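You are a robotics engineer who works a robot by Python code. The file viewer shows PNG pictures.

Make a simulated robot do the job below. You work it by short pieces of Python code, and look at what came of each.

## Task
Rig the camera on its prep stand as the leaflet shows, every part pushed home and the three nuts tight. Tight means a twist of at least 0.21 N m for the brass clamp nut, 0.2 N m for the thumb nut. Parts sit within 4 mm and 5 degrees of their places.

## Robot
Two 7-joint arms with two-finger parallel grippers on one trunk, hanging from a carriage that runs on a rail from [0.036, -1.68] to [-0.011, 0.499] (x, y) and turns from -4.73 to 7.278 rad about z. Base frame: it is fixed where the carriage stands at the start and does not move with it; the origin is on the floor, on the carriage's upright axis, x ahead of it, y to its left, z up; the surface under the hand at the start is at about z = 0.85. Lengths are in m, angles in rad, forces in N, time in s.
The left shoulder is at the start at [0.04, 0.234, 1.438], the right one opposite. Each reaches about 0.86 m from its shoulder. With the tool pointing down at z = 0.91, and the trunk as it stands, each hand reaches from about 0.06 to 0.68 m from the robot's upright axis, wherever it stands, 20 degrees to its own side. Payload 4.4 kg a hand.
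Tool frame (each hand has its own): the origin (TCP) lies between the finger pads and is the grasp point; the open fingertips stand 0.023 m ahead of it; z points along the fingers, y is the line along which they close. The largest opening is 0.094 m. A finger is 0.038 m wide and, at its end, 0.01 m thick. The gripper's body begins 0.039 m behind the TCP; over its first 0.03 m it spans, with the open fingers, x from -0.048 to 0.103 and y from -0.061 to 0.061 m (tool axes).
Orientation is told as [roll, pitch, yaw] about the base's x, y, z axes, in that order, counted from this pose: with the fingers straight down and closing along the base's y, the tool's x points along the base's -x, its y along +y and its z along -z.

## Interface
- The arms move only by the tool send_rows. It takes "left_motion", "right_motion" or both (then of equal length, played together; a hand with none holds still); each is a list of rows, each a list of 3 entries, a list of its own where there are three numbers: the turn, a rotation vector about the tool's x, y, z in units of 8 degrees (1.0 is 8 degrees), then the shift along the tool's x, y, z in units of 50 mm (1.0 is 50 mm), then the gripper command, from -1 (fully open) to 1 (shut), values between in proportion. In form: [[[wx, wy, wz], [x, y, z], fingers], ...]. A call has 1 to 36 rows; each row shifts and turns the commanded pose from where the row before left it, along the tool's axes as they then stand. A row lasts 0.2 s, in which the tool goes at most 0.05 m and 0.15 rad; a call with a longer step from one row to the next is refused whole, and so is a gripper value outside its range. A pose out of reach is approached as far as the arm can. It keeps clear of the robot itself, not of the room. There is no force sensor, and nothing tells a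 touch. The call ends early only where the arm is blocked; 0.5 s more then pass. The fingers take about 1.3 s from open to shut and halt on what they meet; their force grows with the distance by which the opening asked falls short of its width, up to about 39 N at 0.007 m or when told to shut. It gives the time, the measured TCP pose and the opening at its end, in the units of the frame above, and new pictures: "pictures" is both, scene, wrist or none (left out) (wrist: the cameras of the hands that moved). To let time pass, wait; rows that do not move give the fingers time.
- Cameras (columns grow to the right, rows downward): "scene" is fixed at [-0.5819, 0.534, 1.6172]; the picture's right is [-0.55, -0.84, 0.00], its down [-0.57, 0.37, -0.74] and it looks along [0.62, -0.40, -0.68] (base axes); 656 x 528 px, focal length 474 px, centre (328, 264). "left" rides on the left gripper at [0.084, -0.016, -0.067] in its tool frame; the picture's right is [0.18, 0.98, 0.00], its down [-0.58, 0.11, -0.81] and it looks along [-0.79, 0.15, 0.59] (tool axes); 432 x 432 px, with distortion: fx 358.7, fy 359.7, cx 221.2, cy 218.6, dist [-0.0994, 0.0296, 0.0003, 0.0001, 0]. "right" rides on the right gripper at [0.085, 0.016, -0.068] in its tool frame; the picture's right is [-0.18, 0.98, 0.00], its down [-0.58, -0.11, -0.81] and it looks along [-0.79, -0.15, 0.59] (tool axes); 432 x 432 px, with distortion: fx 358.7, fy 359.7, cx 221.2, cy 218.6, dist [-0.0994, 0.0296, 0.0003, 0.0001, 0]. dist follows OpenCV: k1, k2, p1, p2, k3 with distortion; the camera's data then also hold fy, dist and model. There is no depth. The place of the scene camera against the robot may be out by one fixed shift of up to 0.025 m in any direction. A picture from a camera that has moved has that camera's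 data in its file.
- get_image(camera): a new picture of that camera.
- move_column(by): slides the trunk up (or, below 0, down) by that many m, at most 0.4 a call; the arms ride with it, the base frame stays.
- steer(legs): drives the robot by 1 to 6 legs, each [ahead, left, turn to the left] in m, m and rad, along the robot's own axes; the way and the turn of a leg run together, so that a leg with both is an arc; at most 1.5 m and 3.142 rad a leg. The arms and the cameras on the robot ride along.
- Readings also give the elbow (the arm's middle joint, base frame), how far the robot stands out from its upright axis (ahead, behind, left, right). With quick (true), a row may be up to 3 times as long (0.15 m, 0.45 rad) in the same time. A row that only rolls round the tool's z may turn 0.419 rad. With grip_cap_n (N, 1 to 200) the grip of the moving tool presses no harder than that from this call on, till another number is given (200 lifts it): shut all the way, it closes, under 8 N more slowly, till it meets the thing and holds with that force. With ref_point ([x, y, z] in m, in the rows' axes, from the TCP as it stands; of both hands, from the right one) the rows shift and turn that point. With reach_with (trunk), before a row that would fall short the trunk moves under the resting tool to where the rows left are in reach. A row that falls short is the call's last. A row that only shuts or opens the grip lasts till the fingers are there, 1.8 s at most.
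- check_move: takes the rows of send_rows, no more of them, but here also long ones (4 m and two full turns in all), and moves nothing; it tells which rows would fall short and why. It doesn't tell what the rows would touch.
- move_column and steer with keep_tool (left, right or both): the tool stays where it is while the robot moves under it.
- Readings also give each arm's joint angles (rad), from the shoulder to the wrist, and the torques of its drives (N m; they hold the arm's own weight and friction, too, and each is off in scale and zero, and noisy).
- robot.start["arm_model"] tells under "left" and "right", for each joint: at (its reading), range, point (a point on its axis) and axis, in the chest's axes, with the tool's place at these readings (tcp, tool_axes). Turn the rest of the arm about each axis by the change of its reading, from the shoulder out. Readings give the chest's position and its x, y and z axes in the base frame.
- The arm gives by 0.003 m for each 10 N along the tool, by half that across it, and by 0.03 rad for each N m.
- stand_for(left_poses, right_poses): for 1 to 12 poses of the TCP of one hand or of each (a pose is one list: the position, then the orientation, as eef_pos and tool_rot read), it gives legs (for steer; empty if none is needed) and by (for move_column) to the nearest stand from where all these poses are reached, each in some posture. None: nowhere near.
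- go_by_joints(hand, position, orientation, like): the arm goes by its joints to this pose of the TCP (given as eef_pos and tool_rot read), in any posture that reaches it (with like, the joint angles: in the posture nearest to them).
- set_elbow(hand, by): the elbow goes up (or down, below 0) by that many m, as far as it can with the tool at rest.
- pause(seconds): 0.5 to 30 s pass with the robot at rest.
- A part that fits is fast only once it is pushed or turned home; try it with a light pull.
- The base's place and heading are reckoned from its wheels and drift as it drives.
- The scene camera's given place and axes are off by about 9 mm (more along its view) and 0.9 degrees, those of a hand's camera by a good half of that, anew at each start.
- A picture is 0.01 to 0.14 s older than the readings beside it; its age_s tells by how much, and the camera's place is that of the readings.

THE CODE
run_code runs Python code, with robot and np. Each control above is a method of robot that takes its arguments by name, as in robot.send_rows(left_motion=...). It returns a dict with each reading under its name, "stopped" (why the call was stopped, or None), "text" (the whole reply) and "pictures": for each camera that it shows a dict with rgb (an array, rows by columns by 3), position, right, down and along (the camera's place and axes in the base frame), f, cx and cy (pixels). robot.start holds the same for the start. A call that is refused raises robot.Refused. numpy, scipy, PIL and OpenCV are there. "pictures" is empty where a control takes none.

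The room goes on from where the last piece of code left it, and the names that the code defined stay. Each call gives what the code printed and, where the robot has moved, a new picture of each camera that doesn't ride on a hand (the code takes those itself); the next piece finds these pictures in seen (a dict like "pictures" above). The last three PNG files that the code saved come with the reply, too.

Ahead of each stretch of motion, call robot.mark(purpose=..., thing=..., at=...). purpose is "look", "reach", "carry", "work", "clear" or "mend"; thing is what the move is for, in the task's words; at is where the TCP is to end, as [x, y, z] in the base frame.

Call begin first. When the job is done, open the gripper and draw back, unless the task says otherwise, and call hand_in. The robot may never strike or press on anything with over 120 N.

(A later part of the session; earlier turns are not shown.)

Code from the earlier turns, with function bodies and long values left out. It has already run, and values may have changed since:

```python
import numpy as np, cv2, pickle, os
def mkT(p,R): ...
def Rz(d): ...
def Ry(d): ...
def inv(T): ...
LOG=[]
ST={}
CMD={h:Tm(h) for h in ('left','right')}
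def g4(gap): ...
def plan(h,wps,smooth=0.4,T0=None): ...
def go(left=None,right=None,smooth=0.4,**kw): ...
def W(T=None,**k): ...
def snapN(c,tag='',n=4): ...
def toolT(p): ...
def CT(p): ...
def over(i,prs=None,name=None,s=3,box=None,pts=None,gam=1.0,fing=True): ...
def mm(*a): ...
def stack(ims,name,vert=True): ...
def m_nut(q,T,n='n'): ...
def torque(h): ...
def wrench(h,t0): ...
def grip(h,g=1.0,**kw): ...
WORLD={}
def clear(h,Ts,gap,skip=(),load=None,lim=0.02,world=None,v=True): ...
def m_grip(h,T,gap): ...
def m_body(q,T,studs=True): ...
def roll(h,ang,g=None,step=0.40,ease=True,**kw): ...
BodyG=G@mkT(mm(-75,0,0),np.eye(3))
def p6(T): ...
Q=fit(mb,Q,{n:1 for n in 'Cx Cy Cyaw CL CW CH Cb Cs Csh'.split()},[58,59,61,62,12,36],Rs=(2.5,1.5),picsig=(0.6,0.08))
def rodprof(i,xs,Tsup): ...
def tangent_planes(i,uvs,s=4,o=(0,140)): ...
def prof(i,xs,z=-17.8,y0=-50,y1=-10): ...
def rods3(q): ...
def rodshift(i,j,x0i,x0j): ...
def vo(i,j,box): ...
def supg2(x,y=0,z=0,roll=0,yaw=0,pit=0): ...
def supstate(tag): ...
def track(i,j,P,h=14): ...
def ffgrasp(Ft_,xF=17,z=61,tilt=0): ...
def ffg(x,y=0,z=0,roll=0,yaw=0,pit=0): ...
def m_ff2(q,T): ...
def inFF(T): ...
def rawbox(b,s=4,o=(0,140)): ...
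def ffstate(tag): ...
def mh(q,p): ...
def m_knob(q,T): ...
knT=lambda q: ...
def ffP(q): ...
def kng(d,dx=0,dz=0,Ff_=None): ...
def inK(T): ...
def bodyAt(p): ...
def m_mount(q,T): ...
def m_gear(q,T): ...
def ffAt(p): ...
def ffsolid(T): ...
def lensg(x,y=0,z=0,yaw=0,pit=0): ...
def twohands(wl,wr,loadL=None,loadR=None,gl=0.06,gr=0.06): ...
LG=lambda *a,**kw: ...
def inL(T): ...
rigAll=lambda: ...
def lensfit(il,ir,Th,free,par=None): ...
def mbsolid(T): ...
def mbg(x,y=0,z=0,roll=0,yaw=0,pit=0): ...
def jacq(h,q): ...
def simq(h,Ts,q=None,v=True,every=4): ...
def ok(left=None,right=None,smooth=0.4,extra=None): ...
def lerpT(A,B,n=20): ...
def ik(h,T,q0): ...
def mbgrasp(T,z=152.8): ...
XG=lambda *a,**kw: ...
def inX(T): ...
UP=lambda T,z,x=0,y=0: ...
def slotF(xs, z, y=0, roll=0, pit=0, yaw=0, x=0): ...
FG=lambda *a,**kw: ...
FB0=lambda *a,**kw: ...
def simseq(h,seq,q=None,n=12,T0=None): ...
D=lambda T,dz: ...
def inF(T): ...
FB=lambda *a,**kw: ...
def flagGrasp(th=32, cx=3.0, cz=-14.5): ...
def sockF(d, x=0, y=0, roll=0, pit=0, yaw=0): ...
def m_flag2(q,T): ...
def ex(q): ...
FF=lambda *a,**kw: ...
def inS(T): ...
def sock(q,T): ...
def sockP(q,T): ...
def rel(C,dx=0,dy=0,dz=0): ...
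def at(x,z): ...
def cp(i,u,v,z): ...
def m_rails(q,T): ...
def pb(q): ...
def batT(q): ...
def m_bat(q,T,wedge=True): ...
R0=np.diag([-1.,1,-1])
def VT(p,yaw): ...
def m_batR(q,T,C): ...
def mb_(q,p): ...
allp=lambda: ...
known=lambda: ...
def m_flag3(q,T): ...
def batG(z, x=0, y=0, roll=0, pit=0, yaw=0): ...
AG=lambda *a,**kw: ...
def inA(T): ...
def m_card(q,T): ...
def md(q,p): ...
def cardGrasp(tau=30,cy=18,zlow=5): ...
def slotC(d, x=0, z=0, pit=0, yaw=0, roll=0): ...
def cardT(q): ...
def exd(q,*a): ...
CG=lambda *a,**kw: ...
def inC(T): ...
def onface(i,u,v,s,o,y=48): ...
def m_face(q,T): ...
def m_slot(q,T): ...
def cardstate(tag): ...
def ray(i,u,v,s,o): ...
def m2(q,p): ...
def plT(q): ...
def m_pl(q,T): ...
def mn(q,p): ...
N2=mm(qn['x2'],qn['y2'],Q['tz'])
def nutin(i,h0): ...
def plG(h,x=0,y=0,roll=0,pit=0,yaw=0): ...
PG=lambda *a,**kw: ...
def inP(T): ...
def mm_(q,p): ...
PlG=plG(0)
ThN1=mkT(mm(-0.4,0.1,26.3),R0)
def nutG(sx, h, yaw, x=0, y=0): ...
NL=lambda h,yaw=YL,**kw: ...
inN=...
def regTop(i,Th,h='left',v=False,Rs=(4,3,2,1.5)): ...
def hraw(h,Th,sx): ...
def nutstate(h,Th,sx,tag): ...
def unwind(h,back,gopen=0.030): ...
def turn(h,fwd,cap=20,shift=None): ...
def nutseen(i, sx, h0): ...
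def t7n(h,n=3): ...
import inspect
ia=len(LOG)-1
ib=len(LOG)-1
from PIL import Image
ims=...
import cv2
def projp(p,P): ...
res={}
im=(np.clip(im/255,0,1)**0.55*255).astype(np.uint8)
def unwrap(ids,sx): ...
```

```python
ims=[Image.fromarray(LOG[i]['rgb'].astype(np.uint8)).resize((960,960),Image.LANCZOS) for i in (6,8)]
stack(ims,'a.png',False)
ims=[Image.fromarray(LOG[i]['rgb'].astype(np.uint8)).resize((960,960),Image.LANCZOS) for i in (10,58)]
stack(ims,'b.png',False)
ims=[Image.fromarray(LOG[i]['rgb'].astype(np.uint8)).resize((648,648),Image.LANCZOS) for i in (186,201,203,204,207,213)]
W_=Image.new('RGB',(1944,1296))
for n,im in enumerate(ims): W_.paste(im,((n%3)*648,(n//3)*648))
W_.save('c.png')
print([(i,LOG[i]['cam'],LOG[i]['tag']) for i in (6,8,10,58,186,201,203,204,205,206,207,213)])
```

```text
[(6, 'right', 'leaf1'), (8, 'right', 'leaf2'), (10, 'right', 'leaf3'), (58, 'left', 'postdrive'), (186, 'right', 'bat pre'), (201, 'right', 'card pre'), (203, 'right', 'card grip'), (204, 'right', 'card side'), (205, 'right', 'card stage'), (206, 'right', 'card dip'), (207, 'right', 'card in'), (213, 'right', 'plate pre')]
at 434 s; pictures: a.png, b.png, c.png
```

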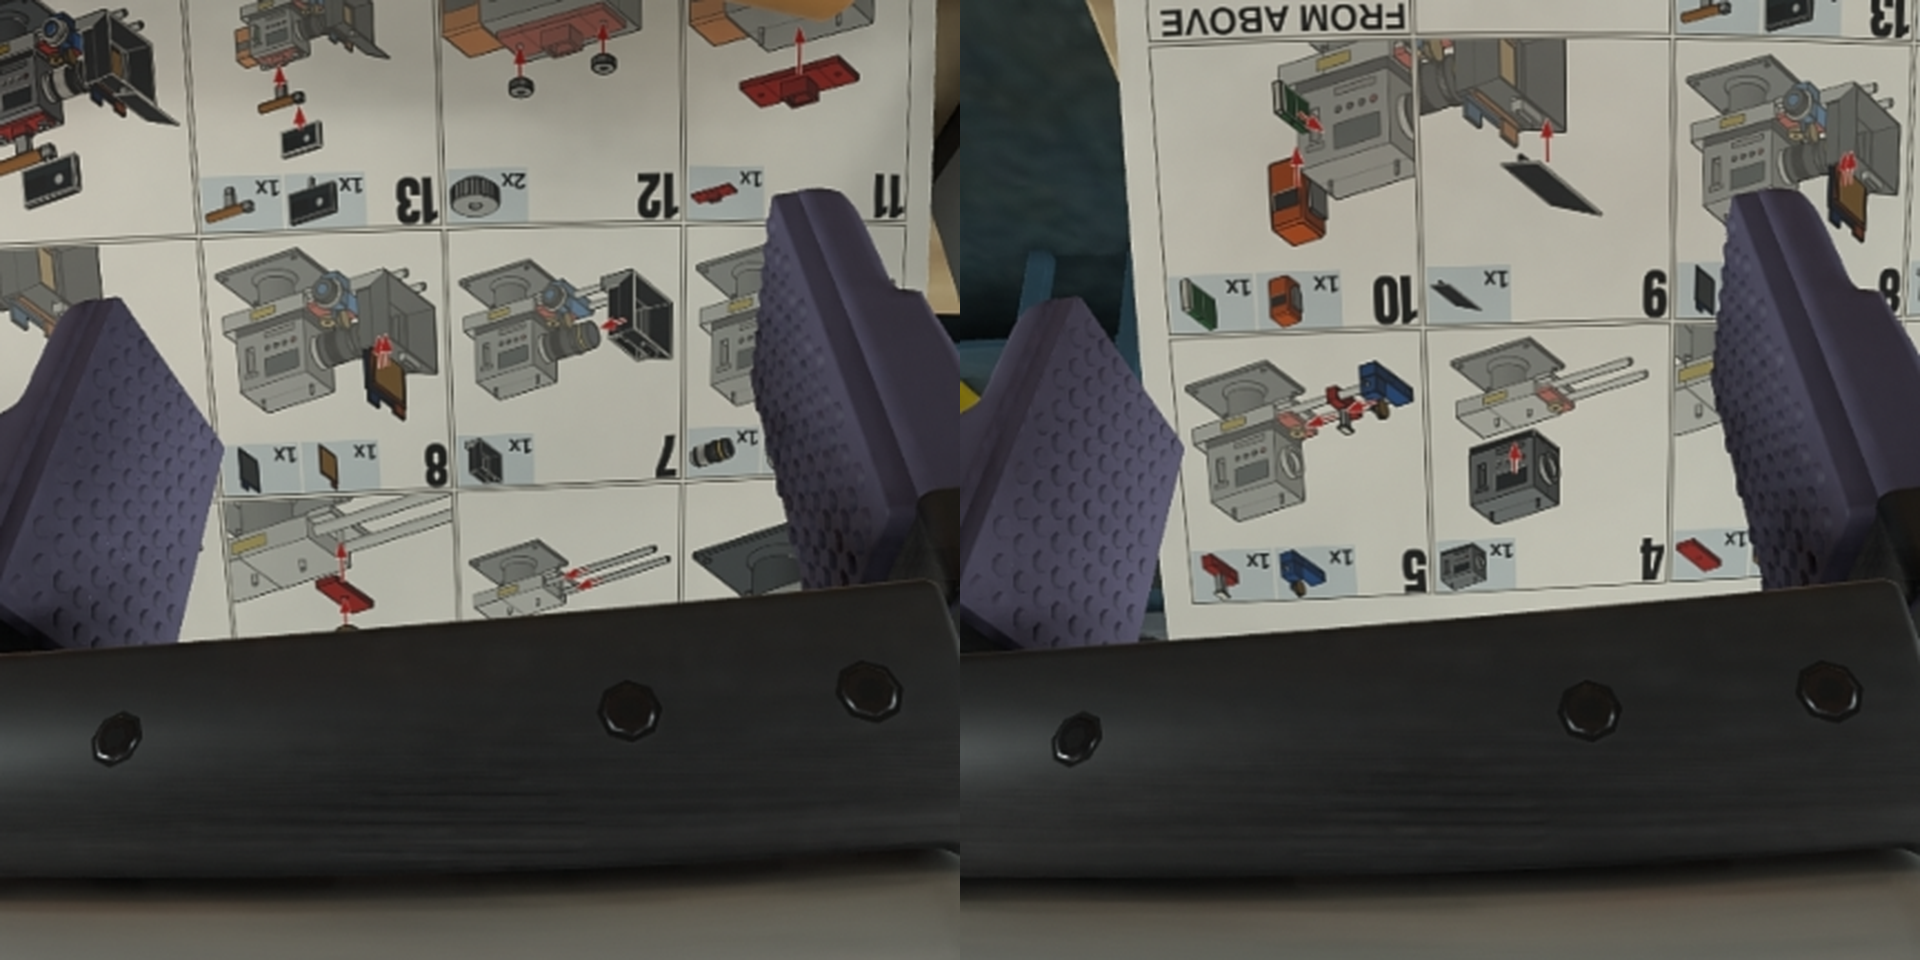

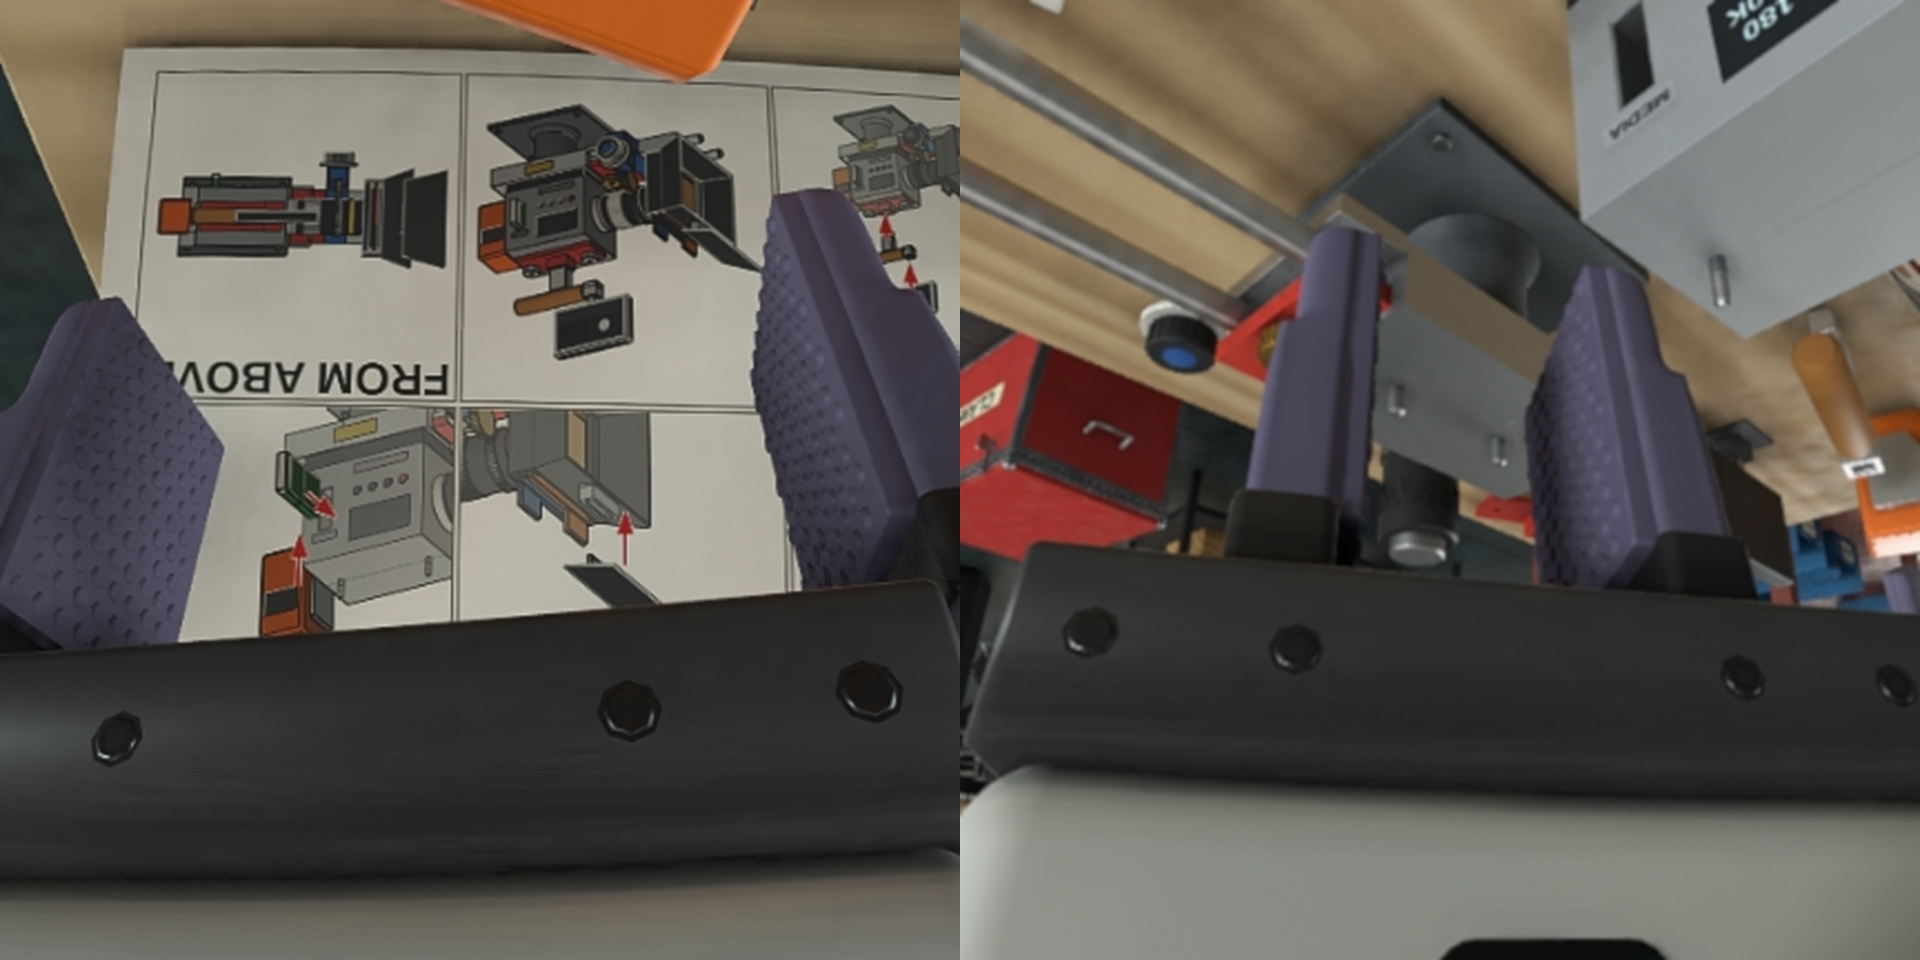

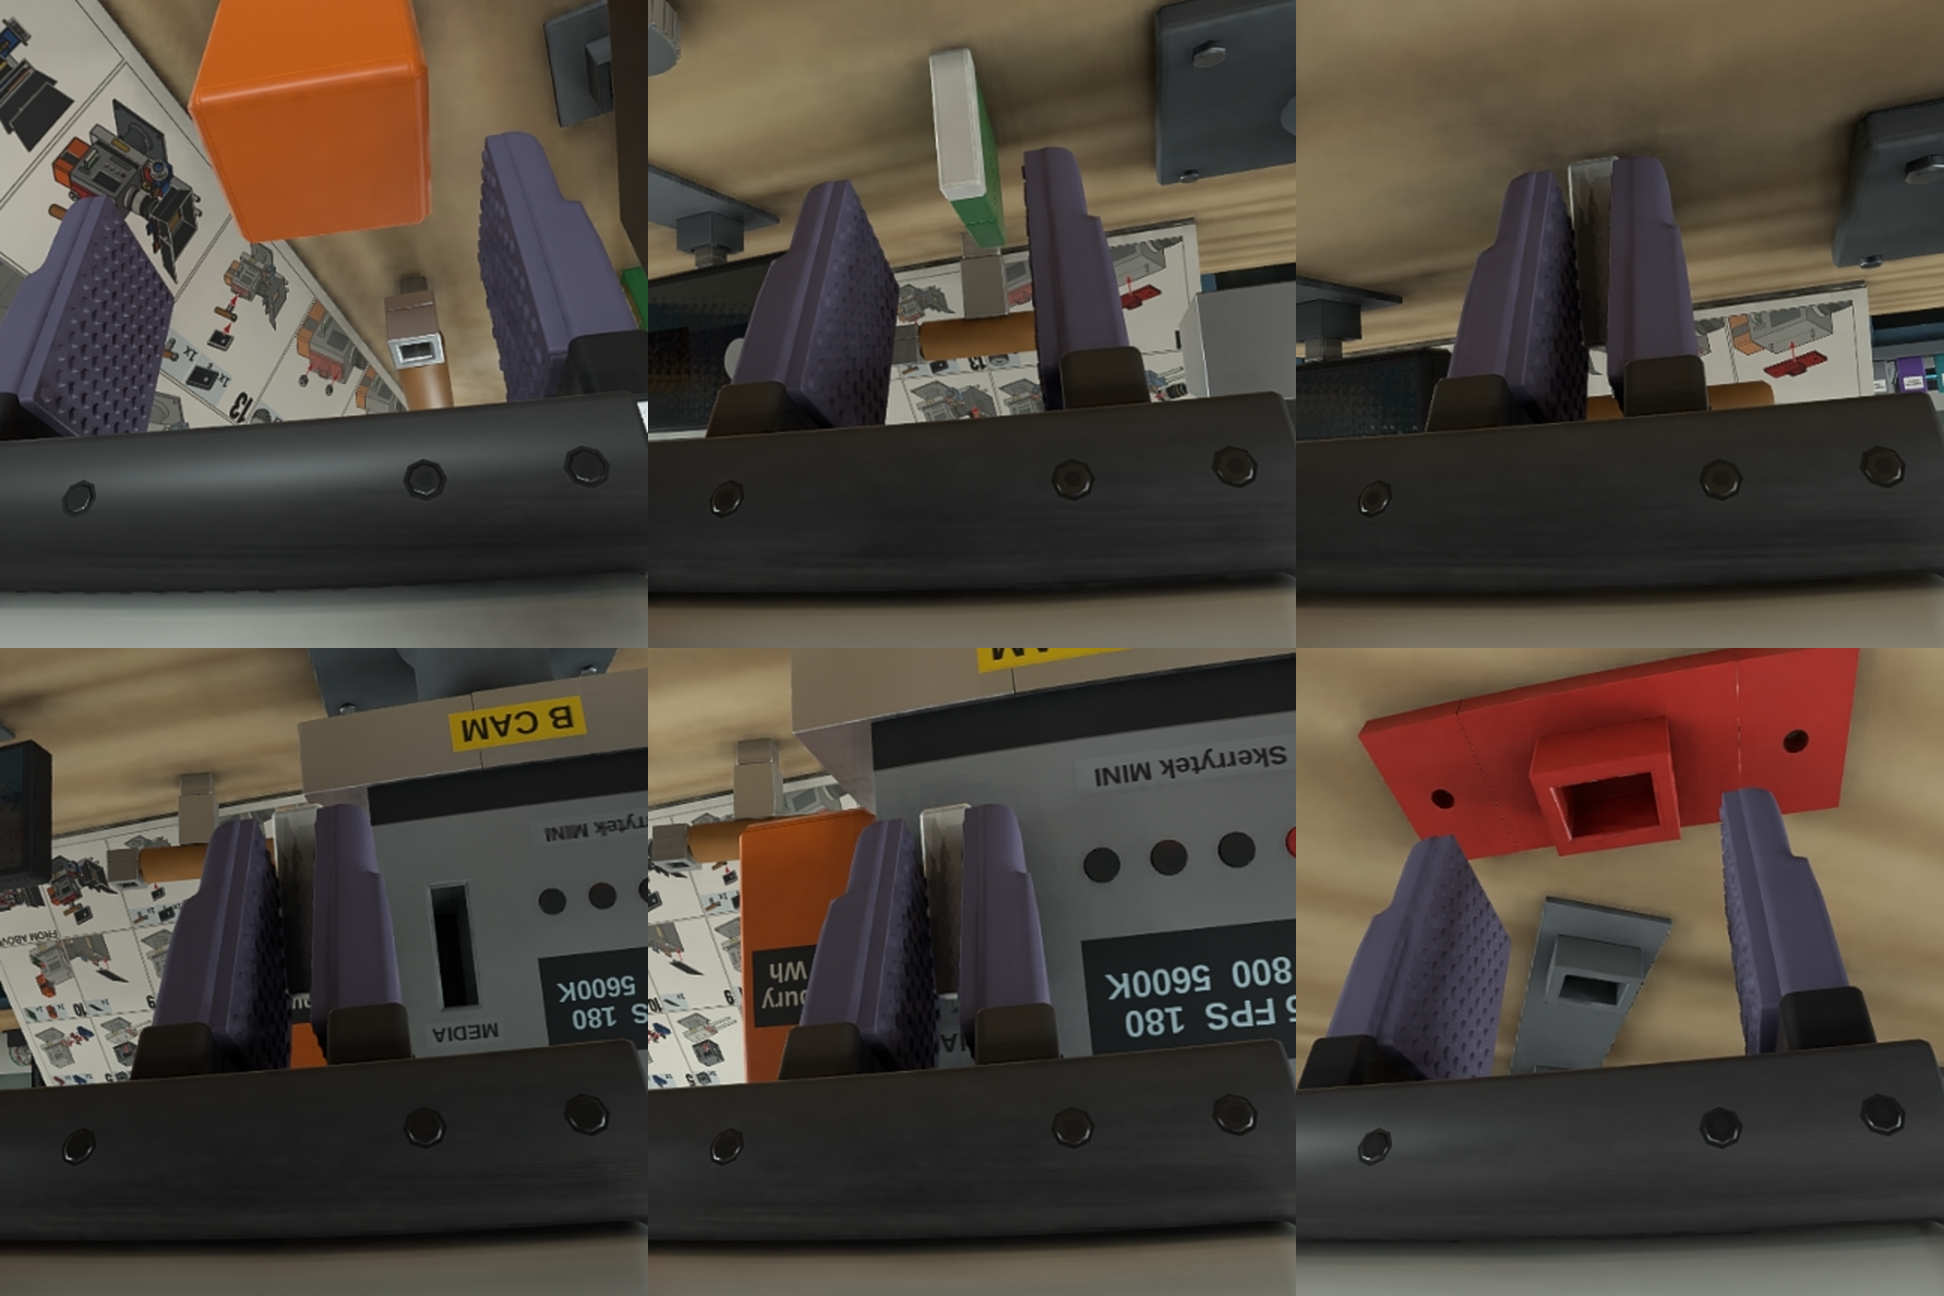

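```python
a=snapN('right','nut2 pre2',3); i2=len(LOG)-1
Tn2=nutin(i2,N2); print(Tn2[:3,3],N2)
im=over(i2,m_nut(Q,Tn2,'m'),False,3,(100,40,340,280))
print(type(im))
def aimT(tcp,target,tilt):
    d=np.array(target[:2])-np.array(tcp[:2]); return mkT(tcp,Rz(np.degrees(np.arctan2(d[1],d[0])))@R0@Ry(-tilt))
PL=aimT([0.155,-0.105,1.185],[0.115,0.03],18)
print(p6(PL))
WORLD['nut1']=WORLD['nut1']
print({k_:(len(v) if hasattr(v,'__len__') else v) for k_,v in WORLD.items()})
print(WORLD['nut1'],WORLD['handle'],WORLD['monitor'])
```

```text
nut in tool [ 1.42  1.41 70.6 ]
[-0.1465  0.1527  0.8498] [-0.1467  0.1524  0.8498]
<class 'PIL.Image.Image'>
[0.155, -0.105, 1.185, 0.0, -0.3141592653589793, 1.8588517738455224]
{'table': 1, 'stand': 10, 'rods': 2, 'bar': 2, 'sup': 3, 'ff': 5, 'body': 5, 'knob': 2, 'lens': 4, 'nut1': 2, 'matte': 10, 'filters': 4, 'flag': 5, 'leaflet': 1, 'card': 3, 'handle': 1, 'monitor': 1, 'battery': 1, 'bnut': 2, 'orange': 2, 'blue': 2, 'rails': 5, 'plate': 2, 'nut2': 1}
[{'t': 'cyl', 'T': array([[1.    , 0.    , 0.    , 0.5245],
       [0.    , 1.    , 0.    , 0.1556],
       [0.    , 0.    , 1.    , 0.8501],
       [0.    , 0.    , 0.    , 1.    ]]), 'r': 0.012661703779541412, 'h': (-0.00010782665019258686, 0.01414864023562341)}, {'t': 'circ', 'T': array([[1.    , 0.    , 0.    , 0.5245],
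       [0.    , 1.    , 0.    , 0.1556],
       [0.    , 0.    , 1.    , 0.8643],
       [0.    , 0.    , 0.    , 1.    ]]), 'r': 0.0030238855884502226, 'sgn': 1}] [{'t': 'box', 'T': array([[1., 0., 0., 0.],
       [0., 1., 0., 0.],
       [0., 0., 1., 0.],
       [0., 0., 0., 1.]]), 'lo': array([-0.22, -0.12,  0.85]), 'hi': array([-0.05, -0.06,  0.95])}] [{'t': 'box', 'T': array([[1., 0., 0., 0.],
       [0., 1., 0., 0.],
       [0., 0., 1., 0.],
       [0., 0., 0., 1.]]), 'lo': array([-0.31,  0.  ,  0.85]), 'hi': array([-0.16,  0.05,  0.98])}]
at 434 s; pictures: none, as the robot has not moved
```

```python
print(PL[:3,2])
N2=Tn2[:3,3].copy(); Gn2=VT(N2+[0,0,0.0258],10)
OFFr=inv(toolT(LOG[i2]))@CMD['right']
WORLD['nut1']=m_nut(Q,nutG(51,1.7,0),'m')
L0=CMD['left']; L1=UP(L0,0.035)
Lm=mkT([0.135,-0.02,1.175],Rz(30)@R0)
wl=[W(L0,g=g4(0.030),t=0.4),W(L1,g=g4(0.030),v=0.1),W(Lm,g=g4(0.05)),W(PL,g=g4(0.09))]
wr=[W(Gn2@OFFr,v=0.06)]
print(ok(wl,wr))
sl=plan('left',wl,0.4); print(len(sl))
clear('left',[t for t,g in sl][6:],0.06,skip=('nut1',))
print(simseq('left',[L1,Lm,PL]))
```

```text
[-0.0878  0.2963 -0.9511]
(True, 'every row is in reach')
23
  clear: 
[0.127 0.028 1.154] [ 1.3   0.42 -2.43  2.15  0.7  -1.01 -2.97] err 0.0
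[ 0.135 -0.02   1.175] [ 1.12  0.64 -2.05  2.11  0.82 -1.19 -2.47] err 0.0
[ 0.155 -0.105  1.185] [ 1.06  0.69 -1.73  1.78  1.38 -1.24 -1.74] err 0.0
[ 1.0559  0.688  -1.7342  1.7791  1.3809 -1.2365 -1.7411]
at 434 s; pictures: scene
```

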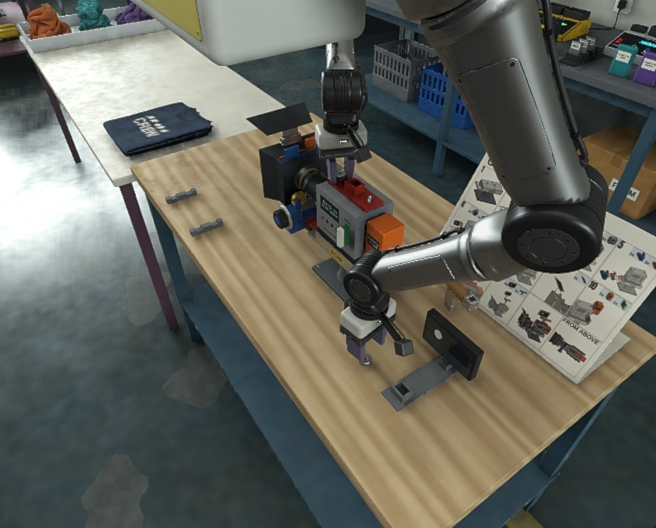

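```python
robot.mark(purpose='clear',thing='front thumb nut',at=[float(x) for x in PL[:3,3]])
grip('left',g4(0.030))
wl=[W(L1,g=g4(0.030),v=0.1),W(Lm,g=g4(0.05)),W(PL,g=g4(0.09))]
robot.mark(purpose='reach',thing='second thumb nut',at=[float(x) for x in Gn2[:3,3]])
go(wl,[W(Gn2@OFFr,v=0.04)])
a=snapN('right','nut2 around',3); i3=len(LOG)-1
b=snapN('left','park',3); ipark=len(LOG)-1
Tn2=nutin(i3,N2); print(Tn2[:3,3])
stack([over(i3,m_nut(Q,Tn2,'m'),False,4,(100,60,340,300)),over(ipark,m_pl(Q,PlG)+m_body(Q,BodyG)+WORLD['nut1'],False,3,(56,0,376,320))],'a.png',False)
```

```text
left gap 0.0304
left pos [ 0.1518 -0.1043  1.1852] err mm [-3.2  0.7  0.2] deg [ 0.27 -0.15  0.17] gap 0.0907 q [ 1.14  0.66 -1.85  1.78  1.43 -1.16 -1.72]
right pos [-0.1473  0.1506  0.8755] err mm [ 1.  -2.8 -0.3] deg [-0.15  0.05 -0.37] gap 0.046 q [ 0.47  0.33 -2.17  1.25  0.31 -0.74  0.17]
nut in tool [-0.95  2.04 25.61]
[-0.1467  0.153   0.8498]
at 440 s; pictures: scene, a.png
```

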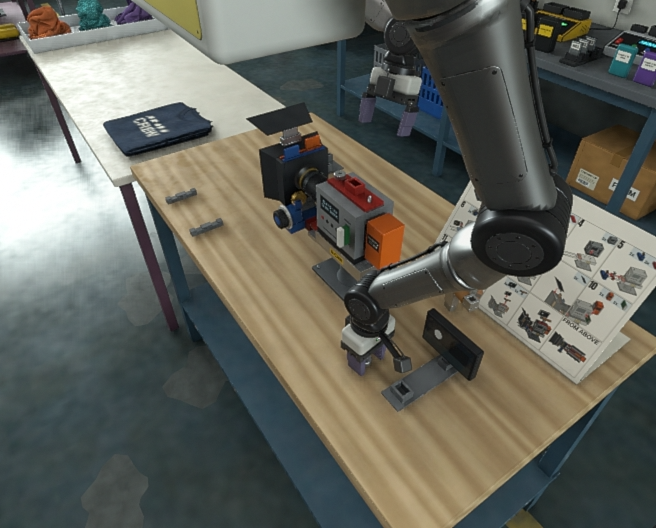

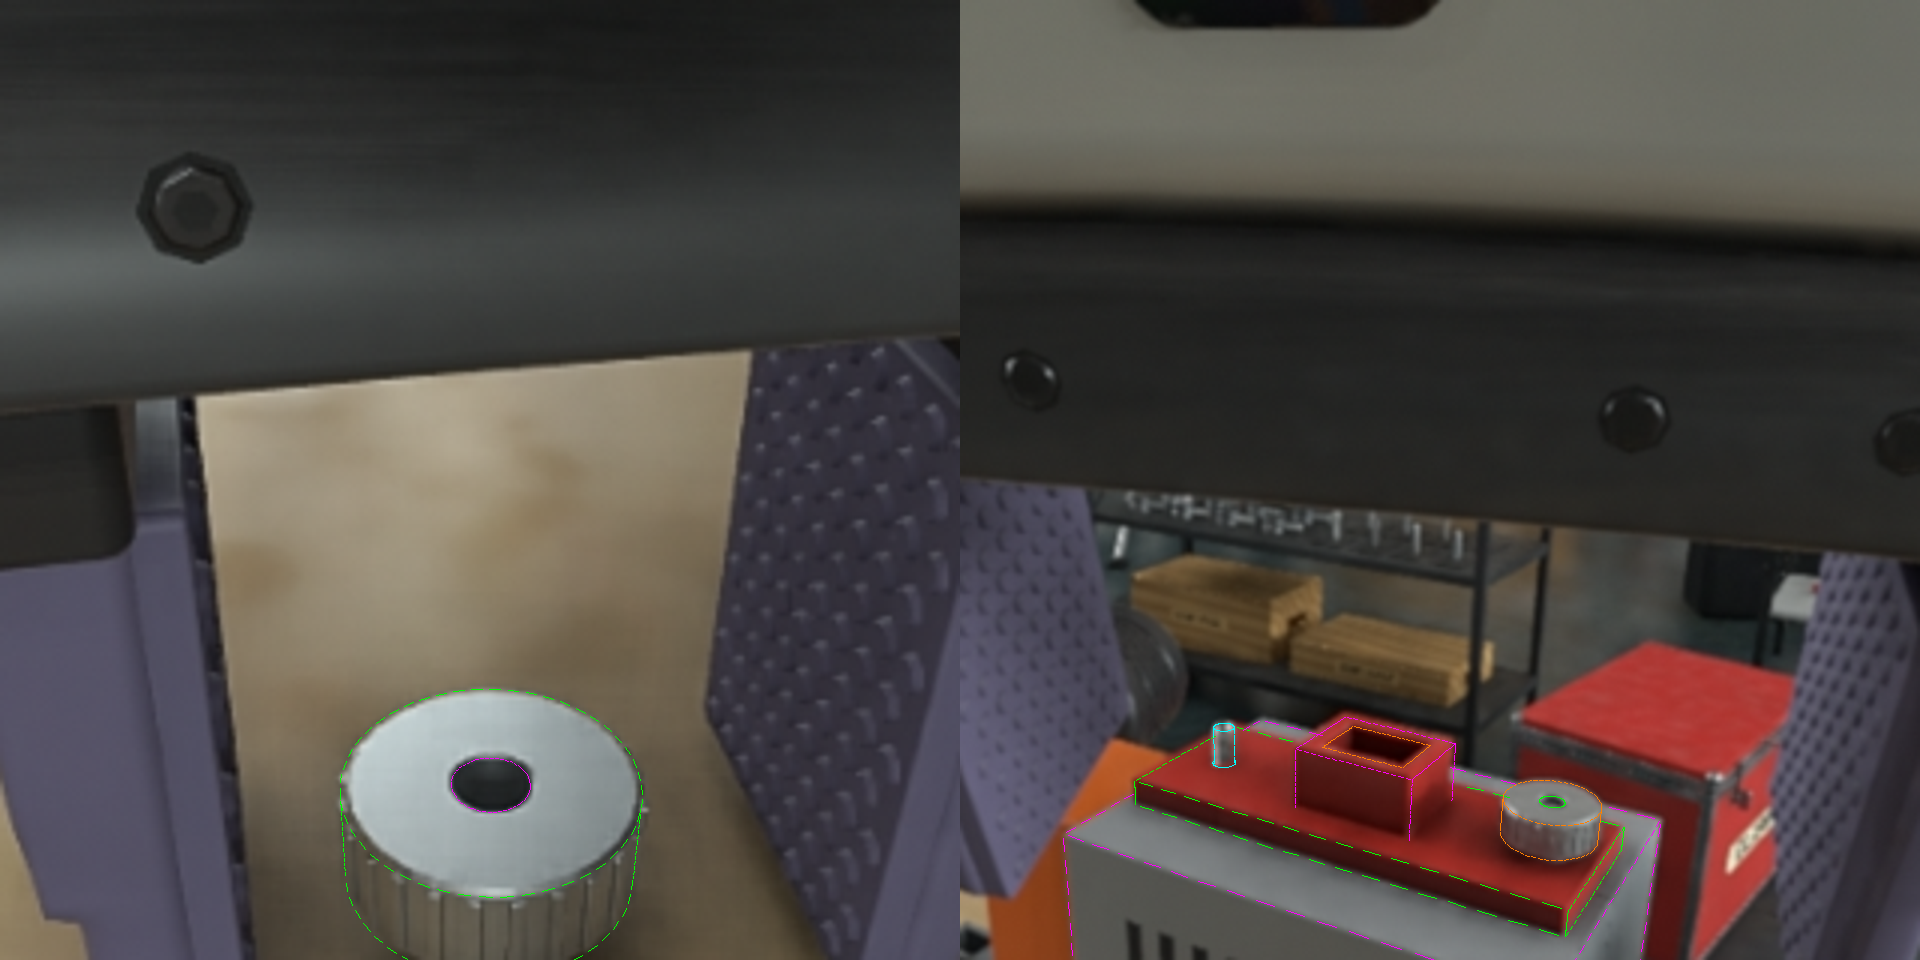

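```python
T=CMD['right']@mkT(mm(-0.9,1.6,0),np.eye(3))
go(None,[W(T,g=g4(0.030),t=0.4)],grip_cap_n=25)
grip('right',1.0,grip_cap_n=25)
a=snapN('right','nut2 grip',3); i4=len(LOG)-1
Tn2=nutin(i4,N2); ThN2=inv(toolT(LOG[i4]))@Tn2
print(np.round(ThN2[:3,3]*1e3,2), np.round(ThN1[:3,3]*1e3,2))
stack([over(i4,m_nut(Q,Tn2,'m'),False,4,(100,150,340,390)),over(ipark,[],False,10,(200,225,296,321))],'a.png',False)
```

```text
right pos [-0.146   0.1529  0.8764] err mm [ 1.7 -2.3  0.6] deg [-0.15  0.05 -0.37] gap 0.0304 q [ 0.46  0.33 -2.17  1.25  0.31 -0.75  0.17]
right gap 0.0239
nut in tool [ 0.14  0.11 26.35]
[ 0.14  0.11 26.35] [-0.4  0.1 26.3]
at 443 s; pictures: scene, a.png
```

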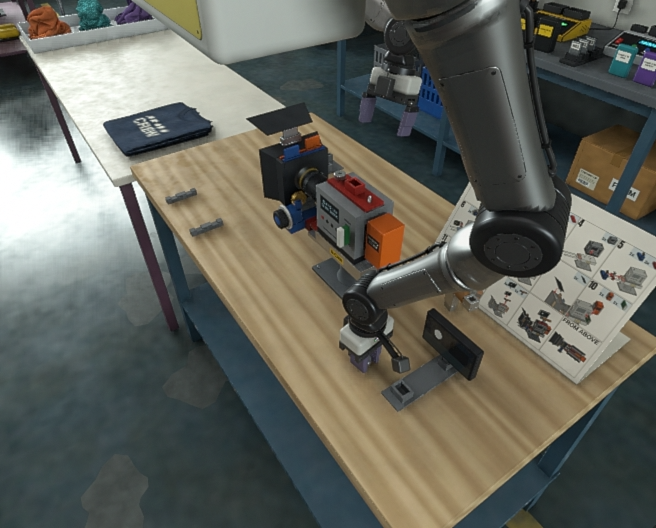

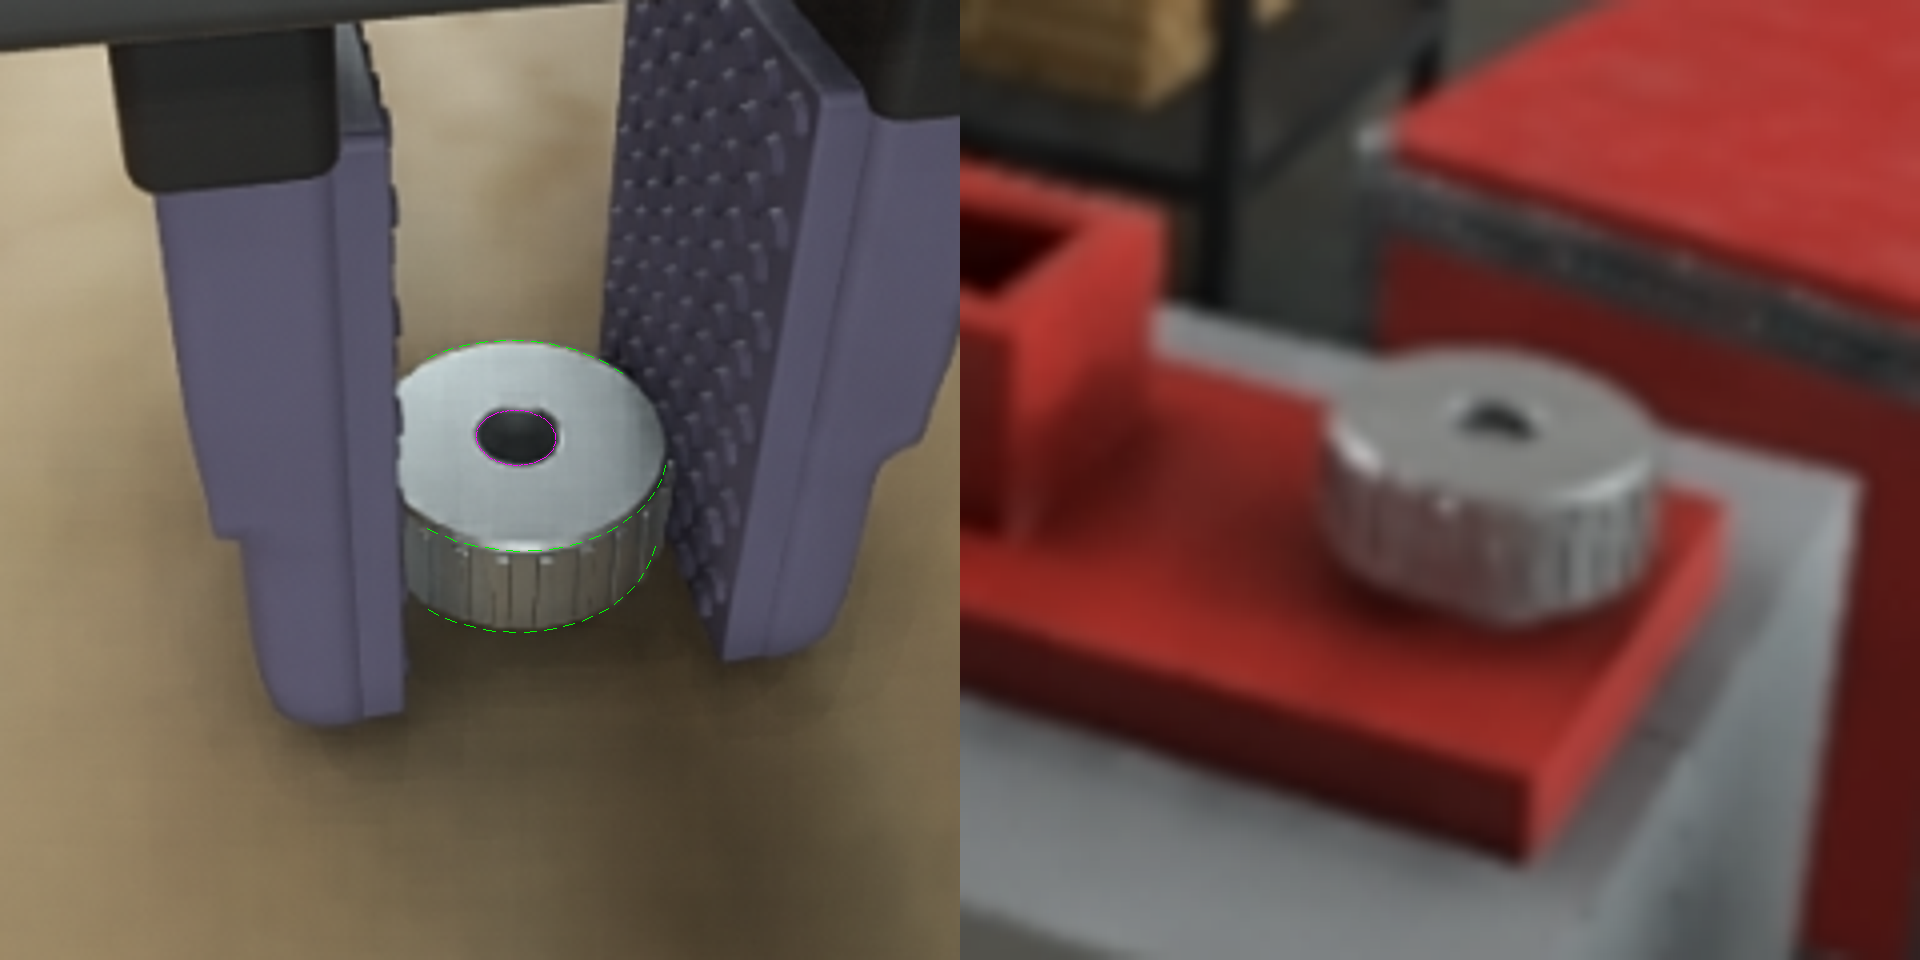

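```python
def nutT(h,yaw,x=0,y=0):  # tool pose for nut 2 over the rear stud
    N=nutG(-51,h,0,x,y); R=Rz(yaw)@R0
    return mkT(N[:3,3]-R@ThN2[:3,3],R)
R0_=CMD['right']
A1=VT([-0.140,0.148,0.97],12); A2=VT([-0.085,0.105,1.115],70); A3=UP(nutT(17,150),0.02,-0.012,0.010); S2=nutT(17,175)
wr=[W(A1),W(A2),W(A3),W(S2,v=0.08)]
print(ok(None,wr))
print(simseq('right',[A1,A2,A3,S2]))
sr=plan('right',wr,0.4); print(len(sr))
clear('right',[t for t,g in sr][3:],0.024,skip=('nut2',),load=m_nut(Q,ThN2,'m'))
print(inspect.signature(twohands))
```

```text
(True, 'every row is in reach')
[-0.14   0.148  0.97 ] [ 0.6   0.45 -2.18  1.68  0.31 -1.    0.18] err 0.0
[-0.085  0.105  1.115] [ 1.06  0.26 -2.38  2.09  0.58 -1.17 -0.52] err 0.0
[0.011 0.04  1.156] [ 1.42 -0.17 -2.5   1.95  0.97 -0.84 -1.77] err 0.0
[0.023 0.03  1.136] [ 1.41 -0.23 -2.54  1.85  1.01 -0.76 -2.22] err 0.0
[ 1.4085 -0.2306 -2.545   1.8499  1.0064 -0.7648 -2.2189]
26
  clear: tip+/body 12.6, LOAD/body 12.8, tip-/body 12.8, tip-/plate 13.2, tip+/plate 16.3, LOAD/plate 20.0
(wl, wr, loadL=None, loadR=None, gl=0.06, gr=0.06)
at 443 s; pictures: scene
```

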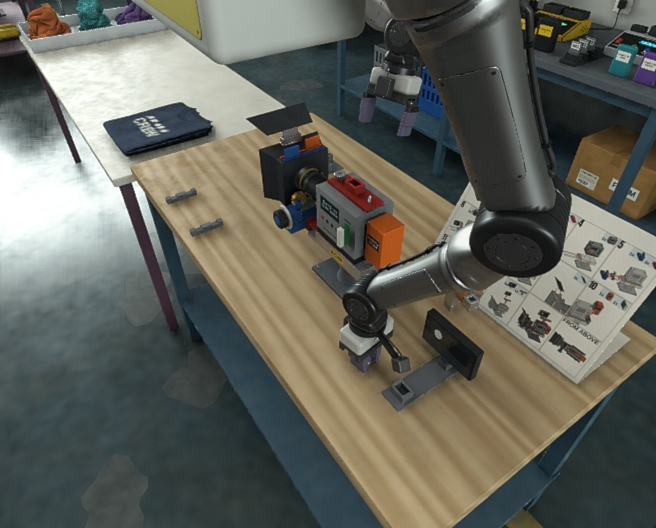

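```python
print([(yw,clear('left',CMD['left'],0.09,world={'r':m_grip('right',nutT(3,yw),0.03)},lim=.2,v=False)[0]) for yw in range(60,220,20)])
print(np.round(ST['left_elbow'],3))
```

```text
[(60, (79.6, 'tip+', 'r')), (80, (85.9, 'xbox', 'r')), (100, (50.6, 'fin+', 'r')), (120, (31.2, 'tip+', 'r')), (140, (25.3, 'tip+', 'r')), (160, (40.9, 'xbox', 'r')), (180, (68.1, 'xbox', 'r')), (200, (85.8, 'tip+', 'r'))]
[ 0.436 -0.043  1.488]
at 443 s; pictures: none, as the robot has not moved
```

```python
YW=198
A3=UP(nutT(17,170),0.02,-0.012,0.010); S2=nutT(17,YW)
wr=[W(A1),W(A2),W(A3),W(S2,v=0.08)]
print(ok(None,wr))
robot.mark(purpose='carry',thing='second thumb nut',at=[float(x) for x in nutT(5,YW)[:3,3]])
go(None,wr)
a=nutstate('right',ThN2,-51,'nut2 stage'); i5=len(LOG)-1
regTop(i5,ThN2,'right'); print('reg',inN(toolT(LOG[i5])@ThN2,-51))
b=snapN('left','nut2 stage',3); j5=len(LOG)-1
pr=m_pl(Q,PlG)+m_body(Q,BodyG)+m_nut(Q,toolT(LOG[i5])@ThN2,'m')
stack([over(i5,pr,False,4,(100,170,340,410)),over(j5,pr,False,8,(80,190,200,310))],'a.png',False)
```

```text
(True, 'every row is in reach')
right pos [0.0251 0.0265 1.1352] err mm [ 2.  -3.2 -0.5] deg [-0.09 -0.09 -0.2 ] gap 0.0236 q [ 1.3  -0.09 -2.4   1.84  0.98 -0.93 -2.78]
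nut2 stage raw [ 1.96 -3.2  16.44] gap 0.0236 q [ 1.3  -0.09 -2.4   1.84  0.98 -0.93 -2.78] tq [14.38 -5.74  6.49  1.88  0.12  0.12 -0.11]
reg (array([ 2.84, -3.17, 16.24]), array([-0.02,  0.22]))
at 449 s; pictures: scene, a.png
```

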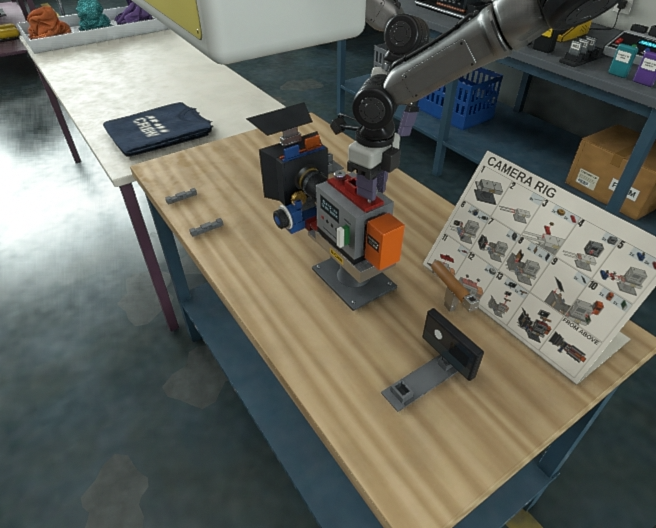

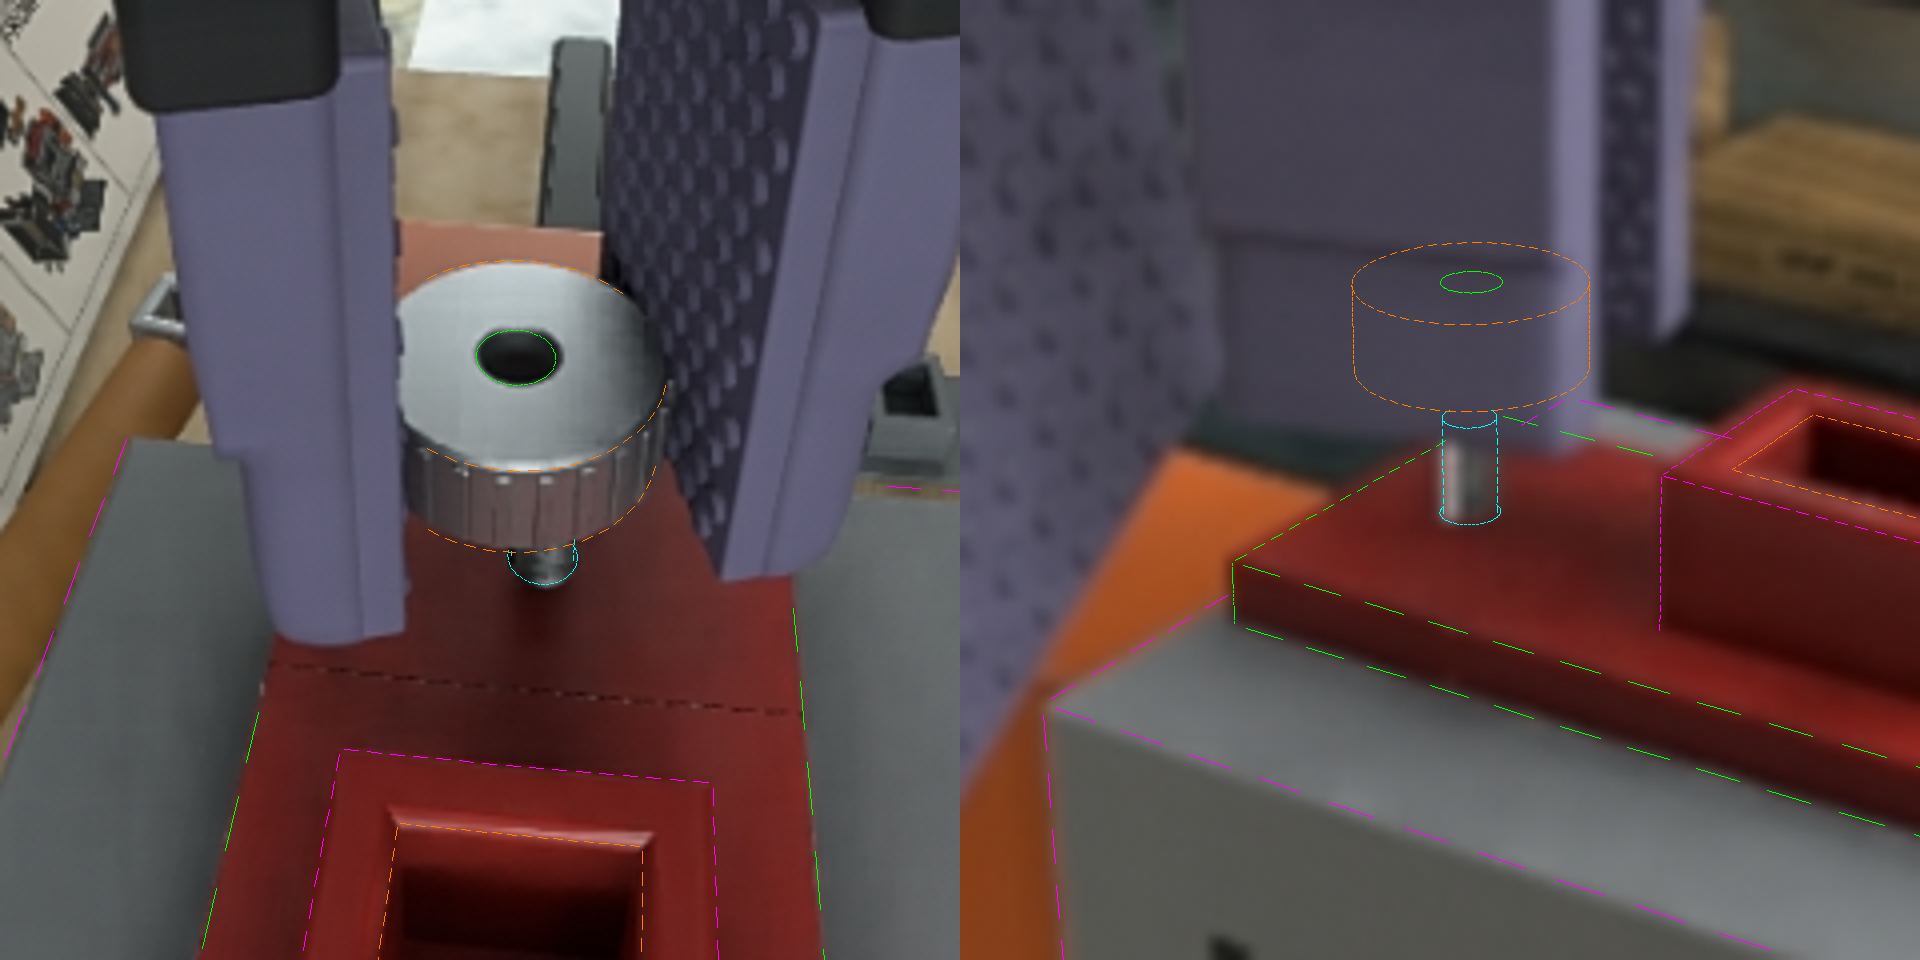

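```python
C=rel(CMD['right'],-2.84,3.17,-3.2)
go(None,[W(C,t=0.5)])
a=nutstate('right',ThN2,-51,'nut2 near'); i6=len(LOG)-1
regTop(i6,ThN2,'right'); print('reg',inN(toolT(LOG[i6])@ThN2,-51))
pr=m_pl(Q,PlG)+m_body(Q,BodyG)+m_nut(Q,toolT(LOG[i6])@ThN2,'m')
stack([over(i6,pr,False,4,(100,170,340,410))],'a.png',False)
```

```text
right pos [0.022  0.0288 1.1331] err mm [ 1.8 -4.   0.6] deg [-0.05 -0.02 -0.32] gap 0.0236 q [ 1.29 -0.09 -2.41  1.84  0.96 -0.93 -2.76]
nut2 near raw [-1.35 -0.65 14.06] gap 0.0236 q [ 1.29 -0.09 -2.41  1.84  0.96 -0.93 -2.76] tq [15.2  -4.65  7.5   1.38  0.04 -0.01 -0.32]
reg (array([-0.9 ,  0.08, 13.44]), array([0.05, 0.2 ]))
at 450 s; pictures: scene, a.png
```

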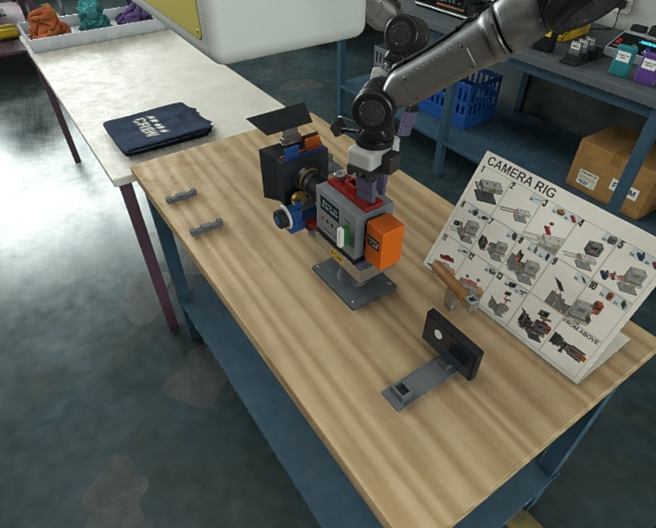

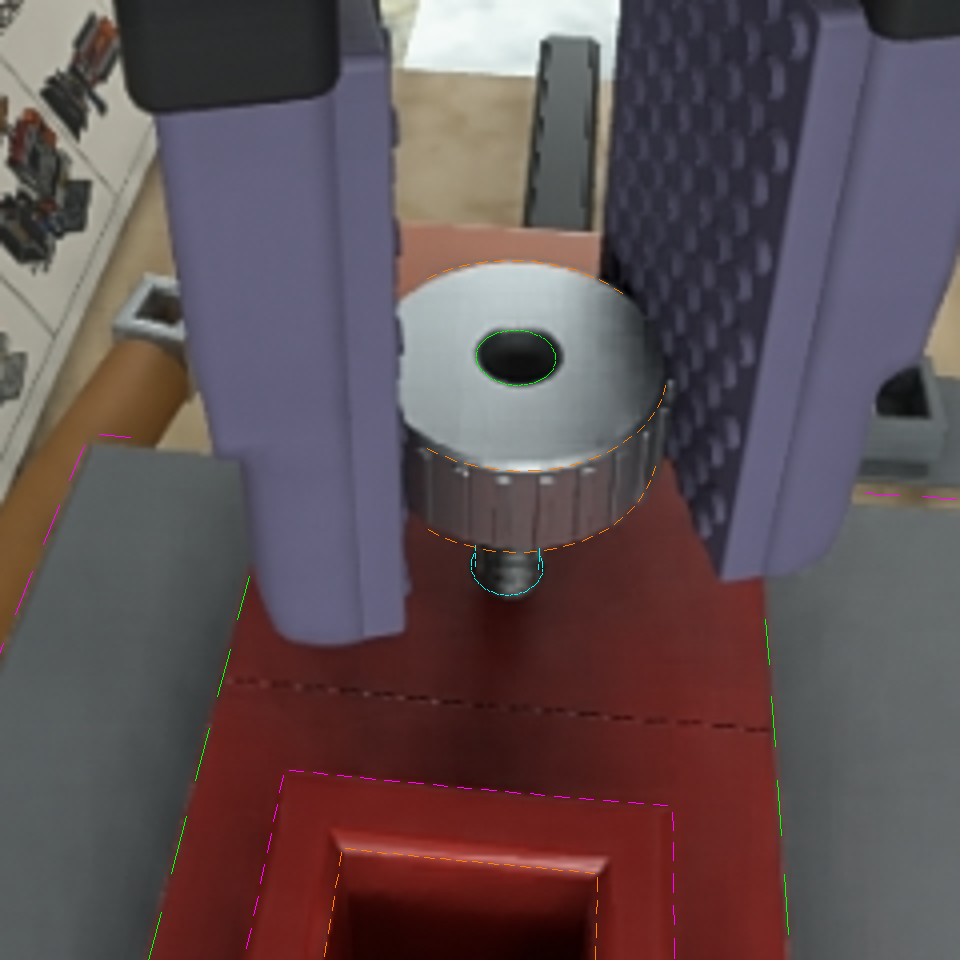

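```python
t0=torque('right')
C1=rel(CMD['right'],1.0,0,-1.0); C2=rel(C1,0,0,-5.5)
go(None,[W(C1,t=0.3),W(C2,t=0.6)],smooth=0.1)
a=nutstate('right',ThN2,-51,'nut2 on'); i7=len(LOG)-1
print(wrench('right',t0))
h_,pr=nutseen(i7,-51,7)
stack([over(i7,pr,False,4,(100,170,340,410))],'a.png',False)
```

```text
right pos [0.0215 0.0298 1.1259] err mm [ 0.3 -3.  -0.1] deg [-0.05 -0.02 -0.32] gap 0.0236 q [ 1.27 -0.09 -2.41  1.82  0.96 -0.93 -2.77]
nut2 on raw [-1.49  0.    6.9 ] gap 0.0236 q [ 1.27 -0.09 -2.41  1.82  0.96 -0.93 -2.77] tq [16.52 -4.86  7.71  1.53  0.21  0.02 -0.16]
[-0.36 -0.89  3.34  0.22  0.01 -0.13]
nut height 6.11 in tool [-0.15  0.03 26.69]
at 452 s; pictures: scene, a.png
```

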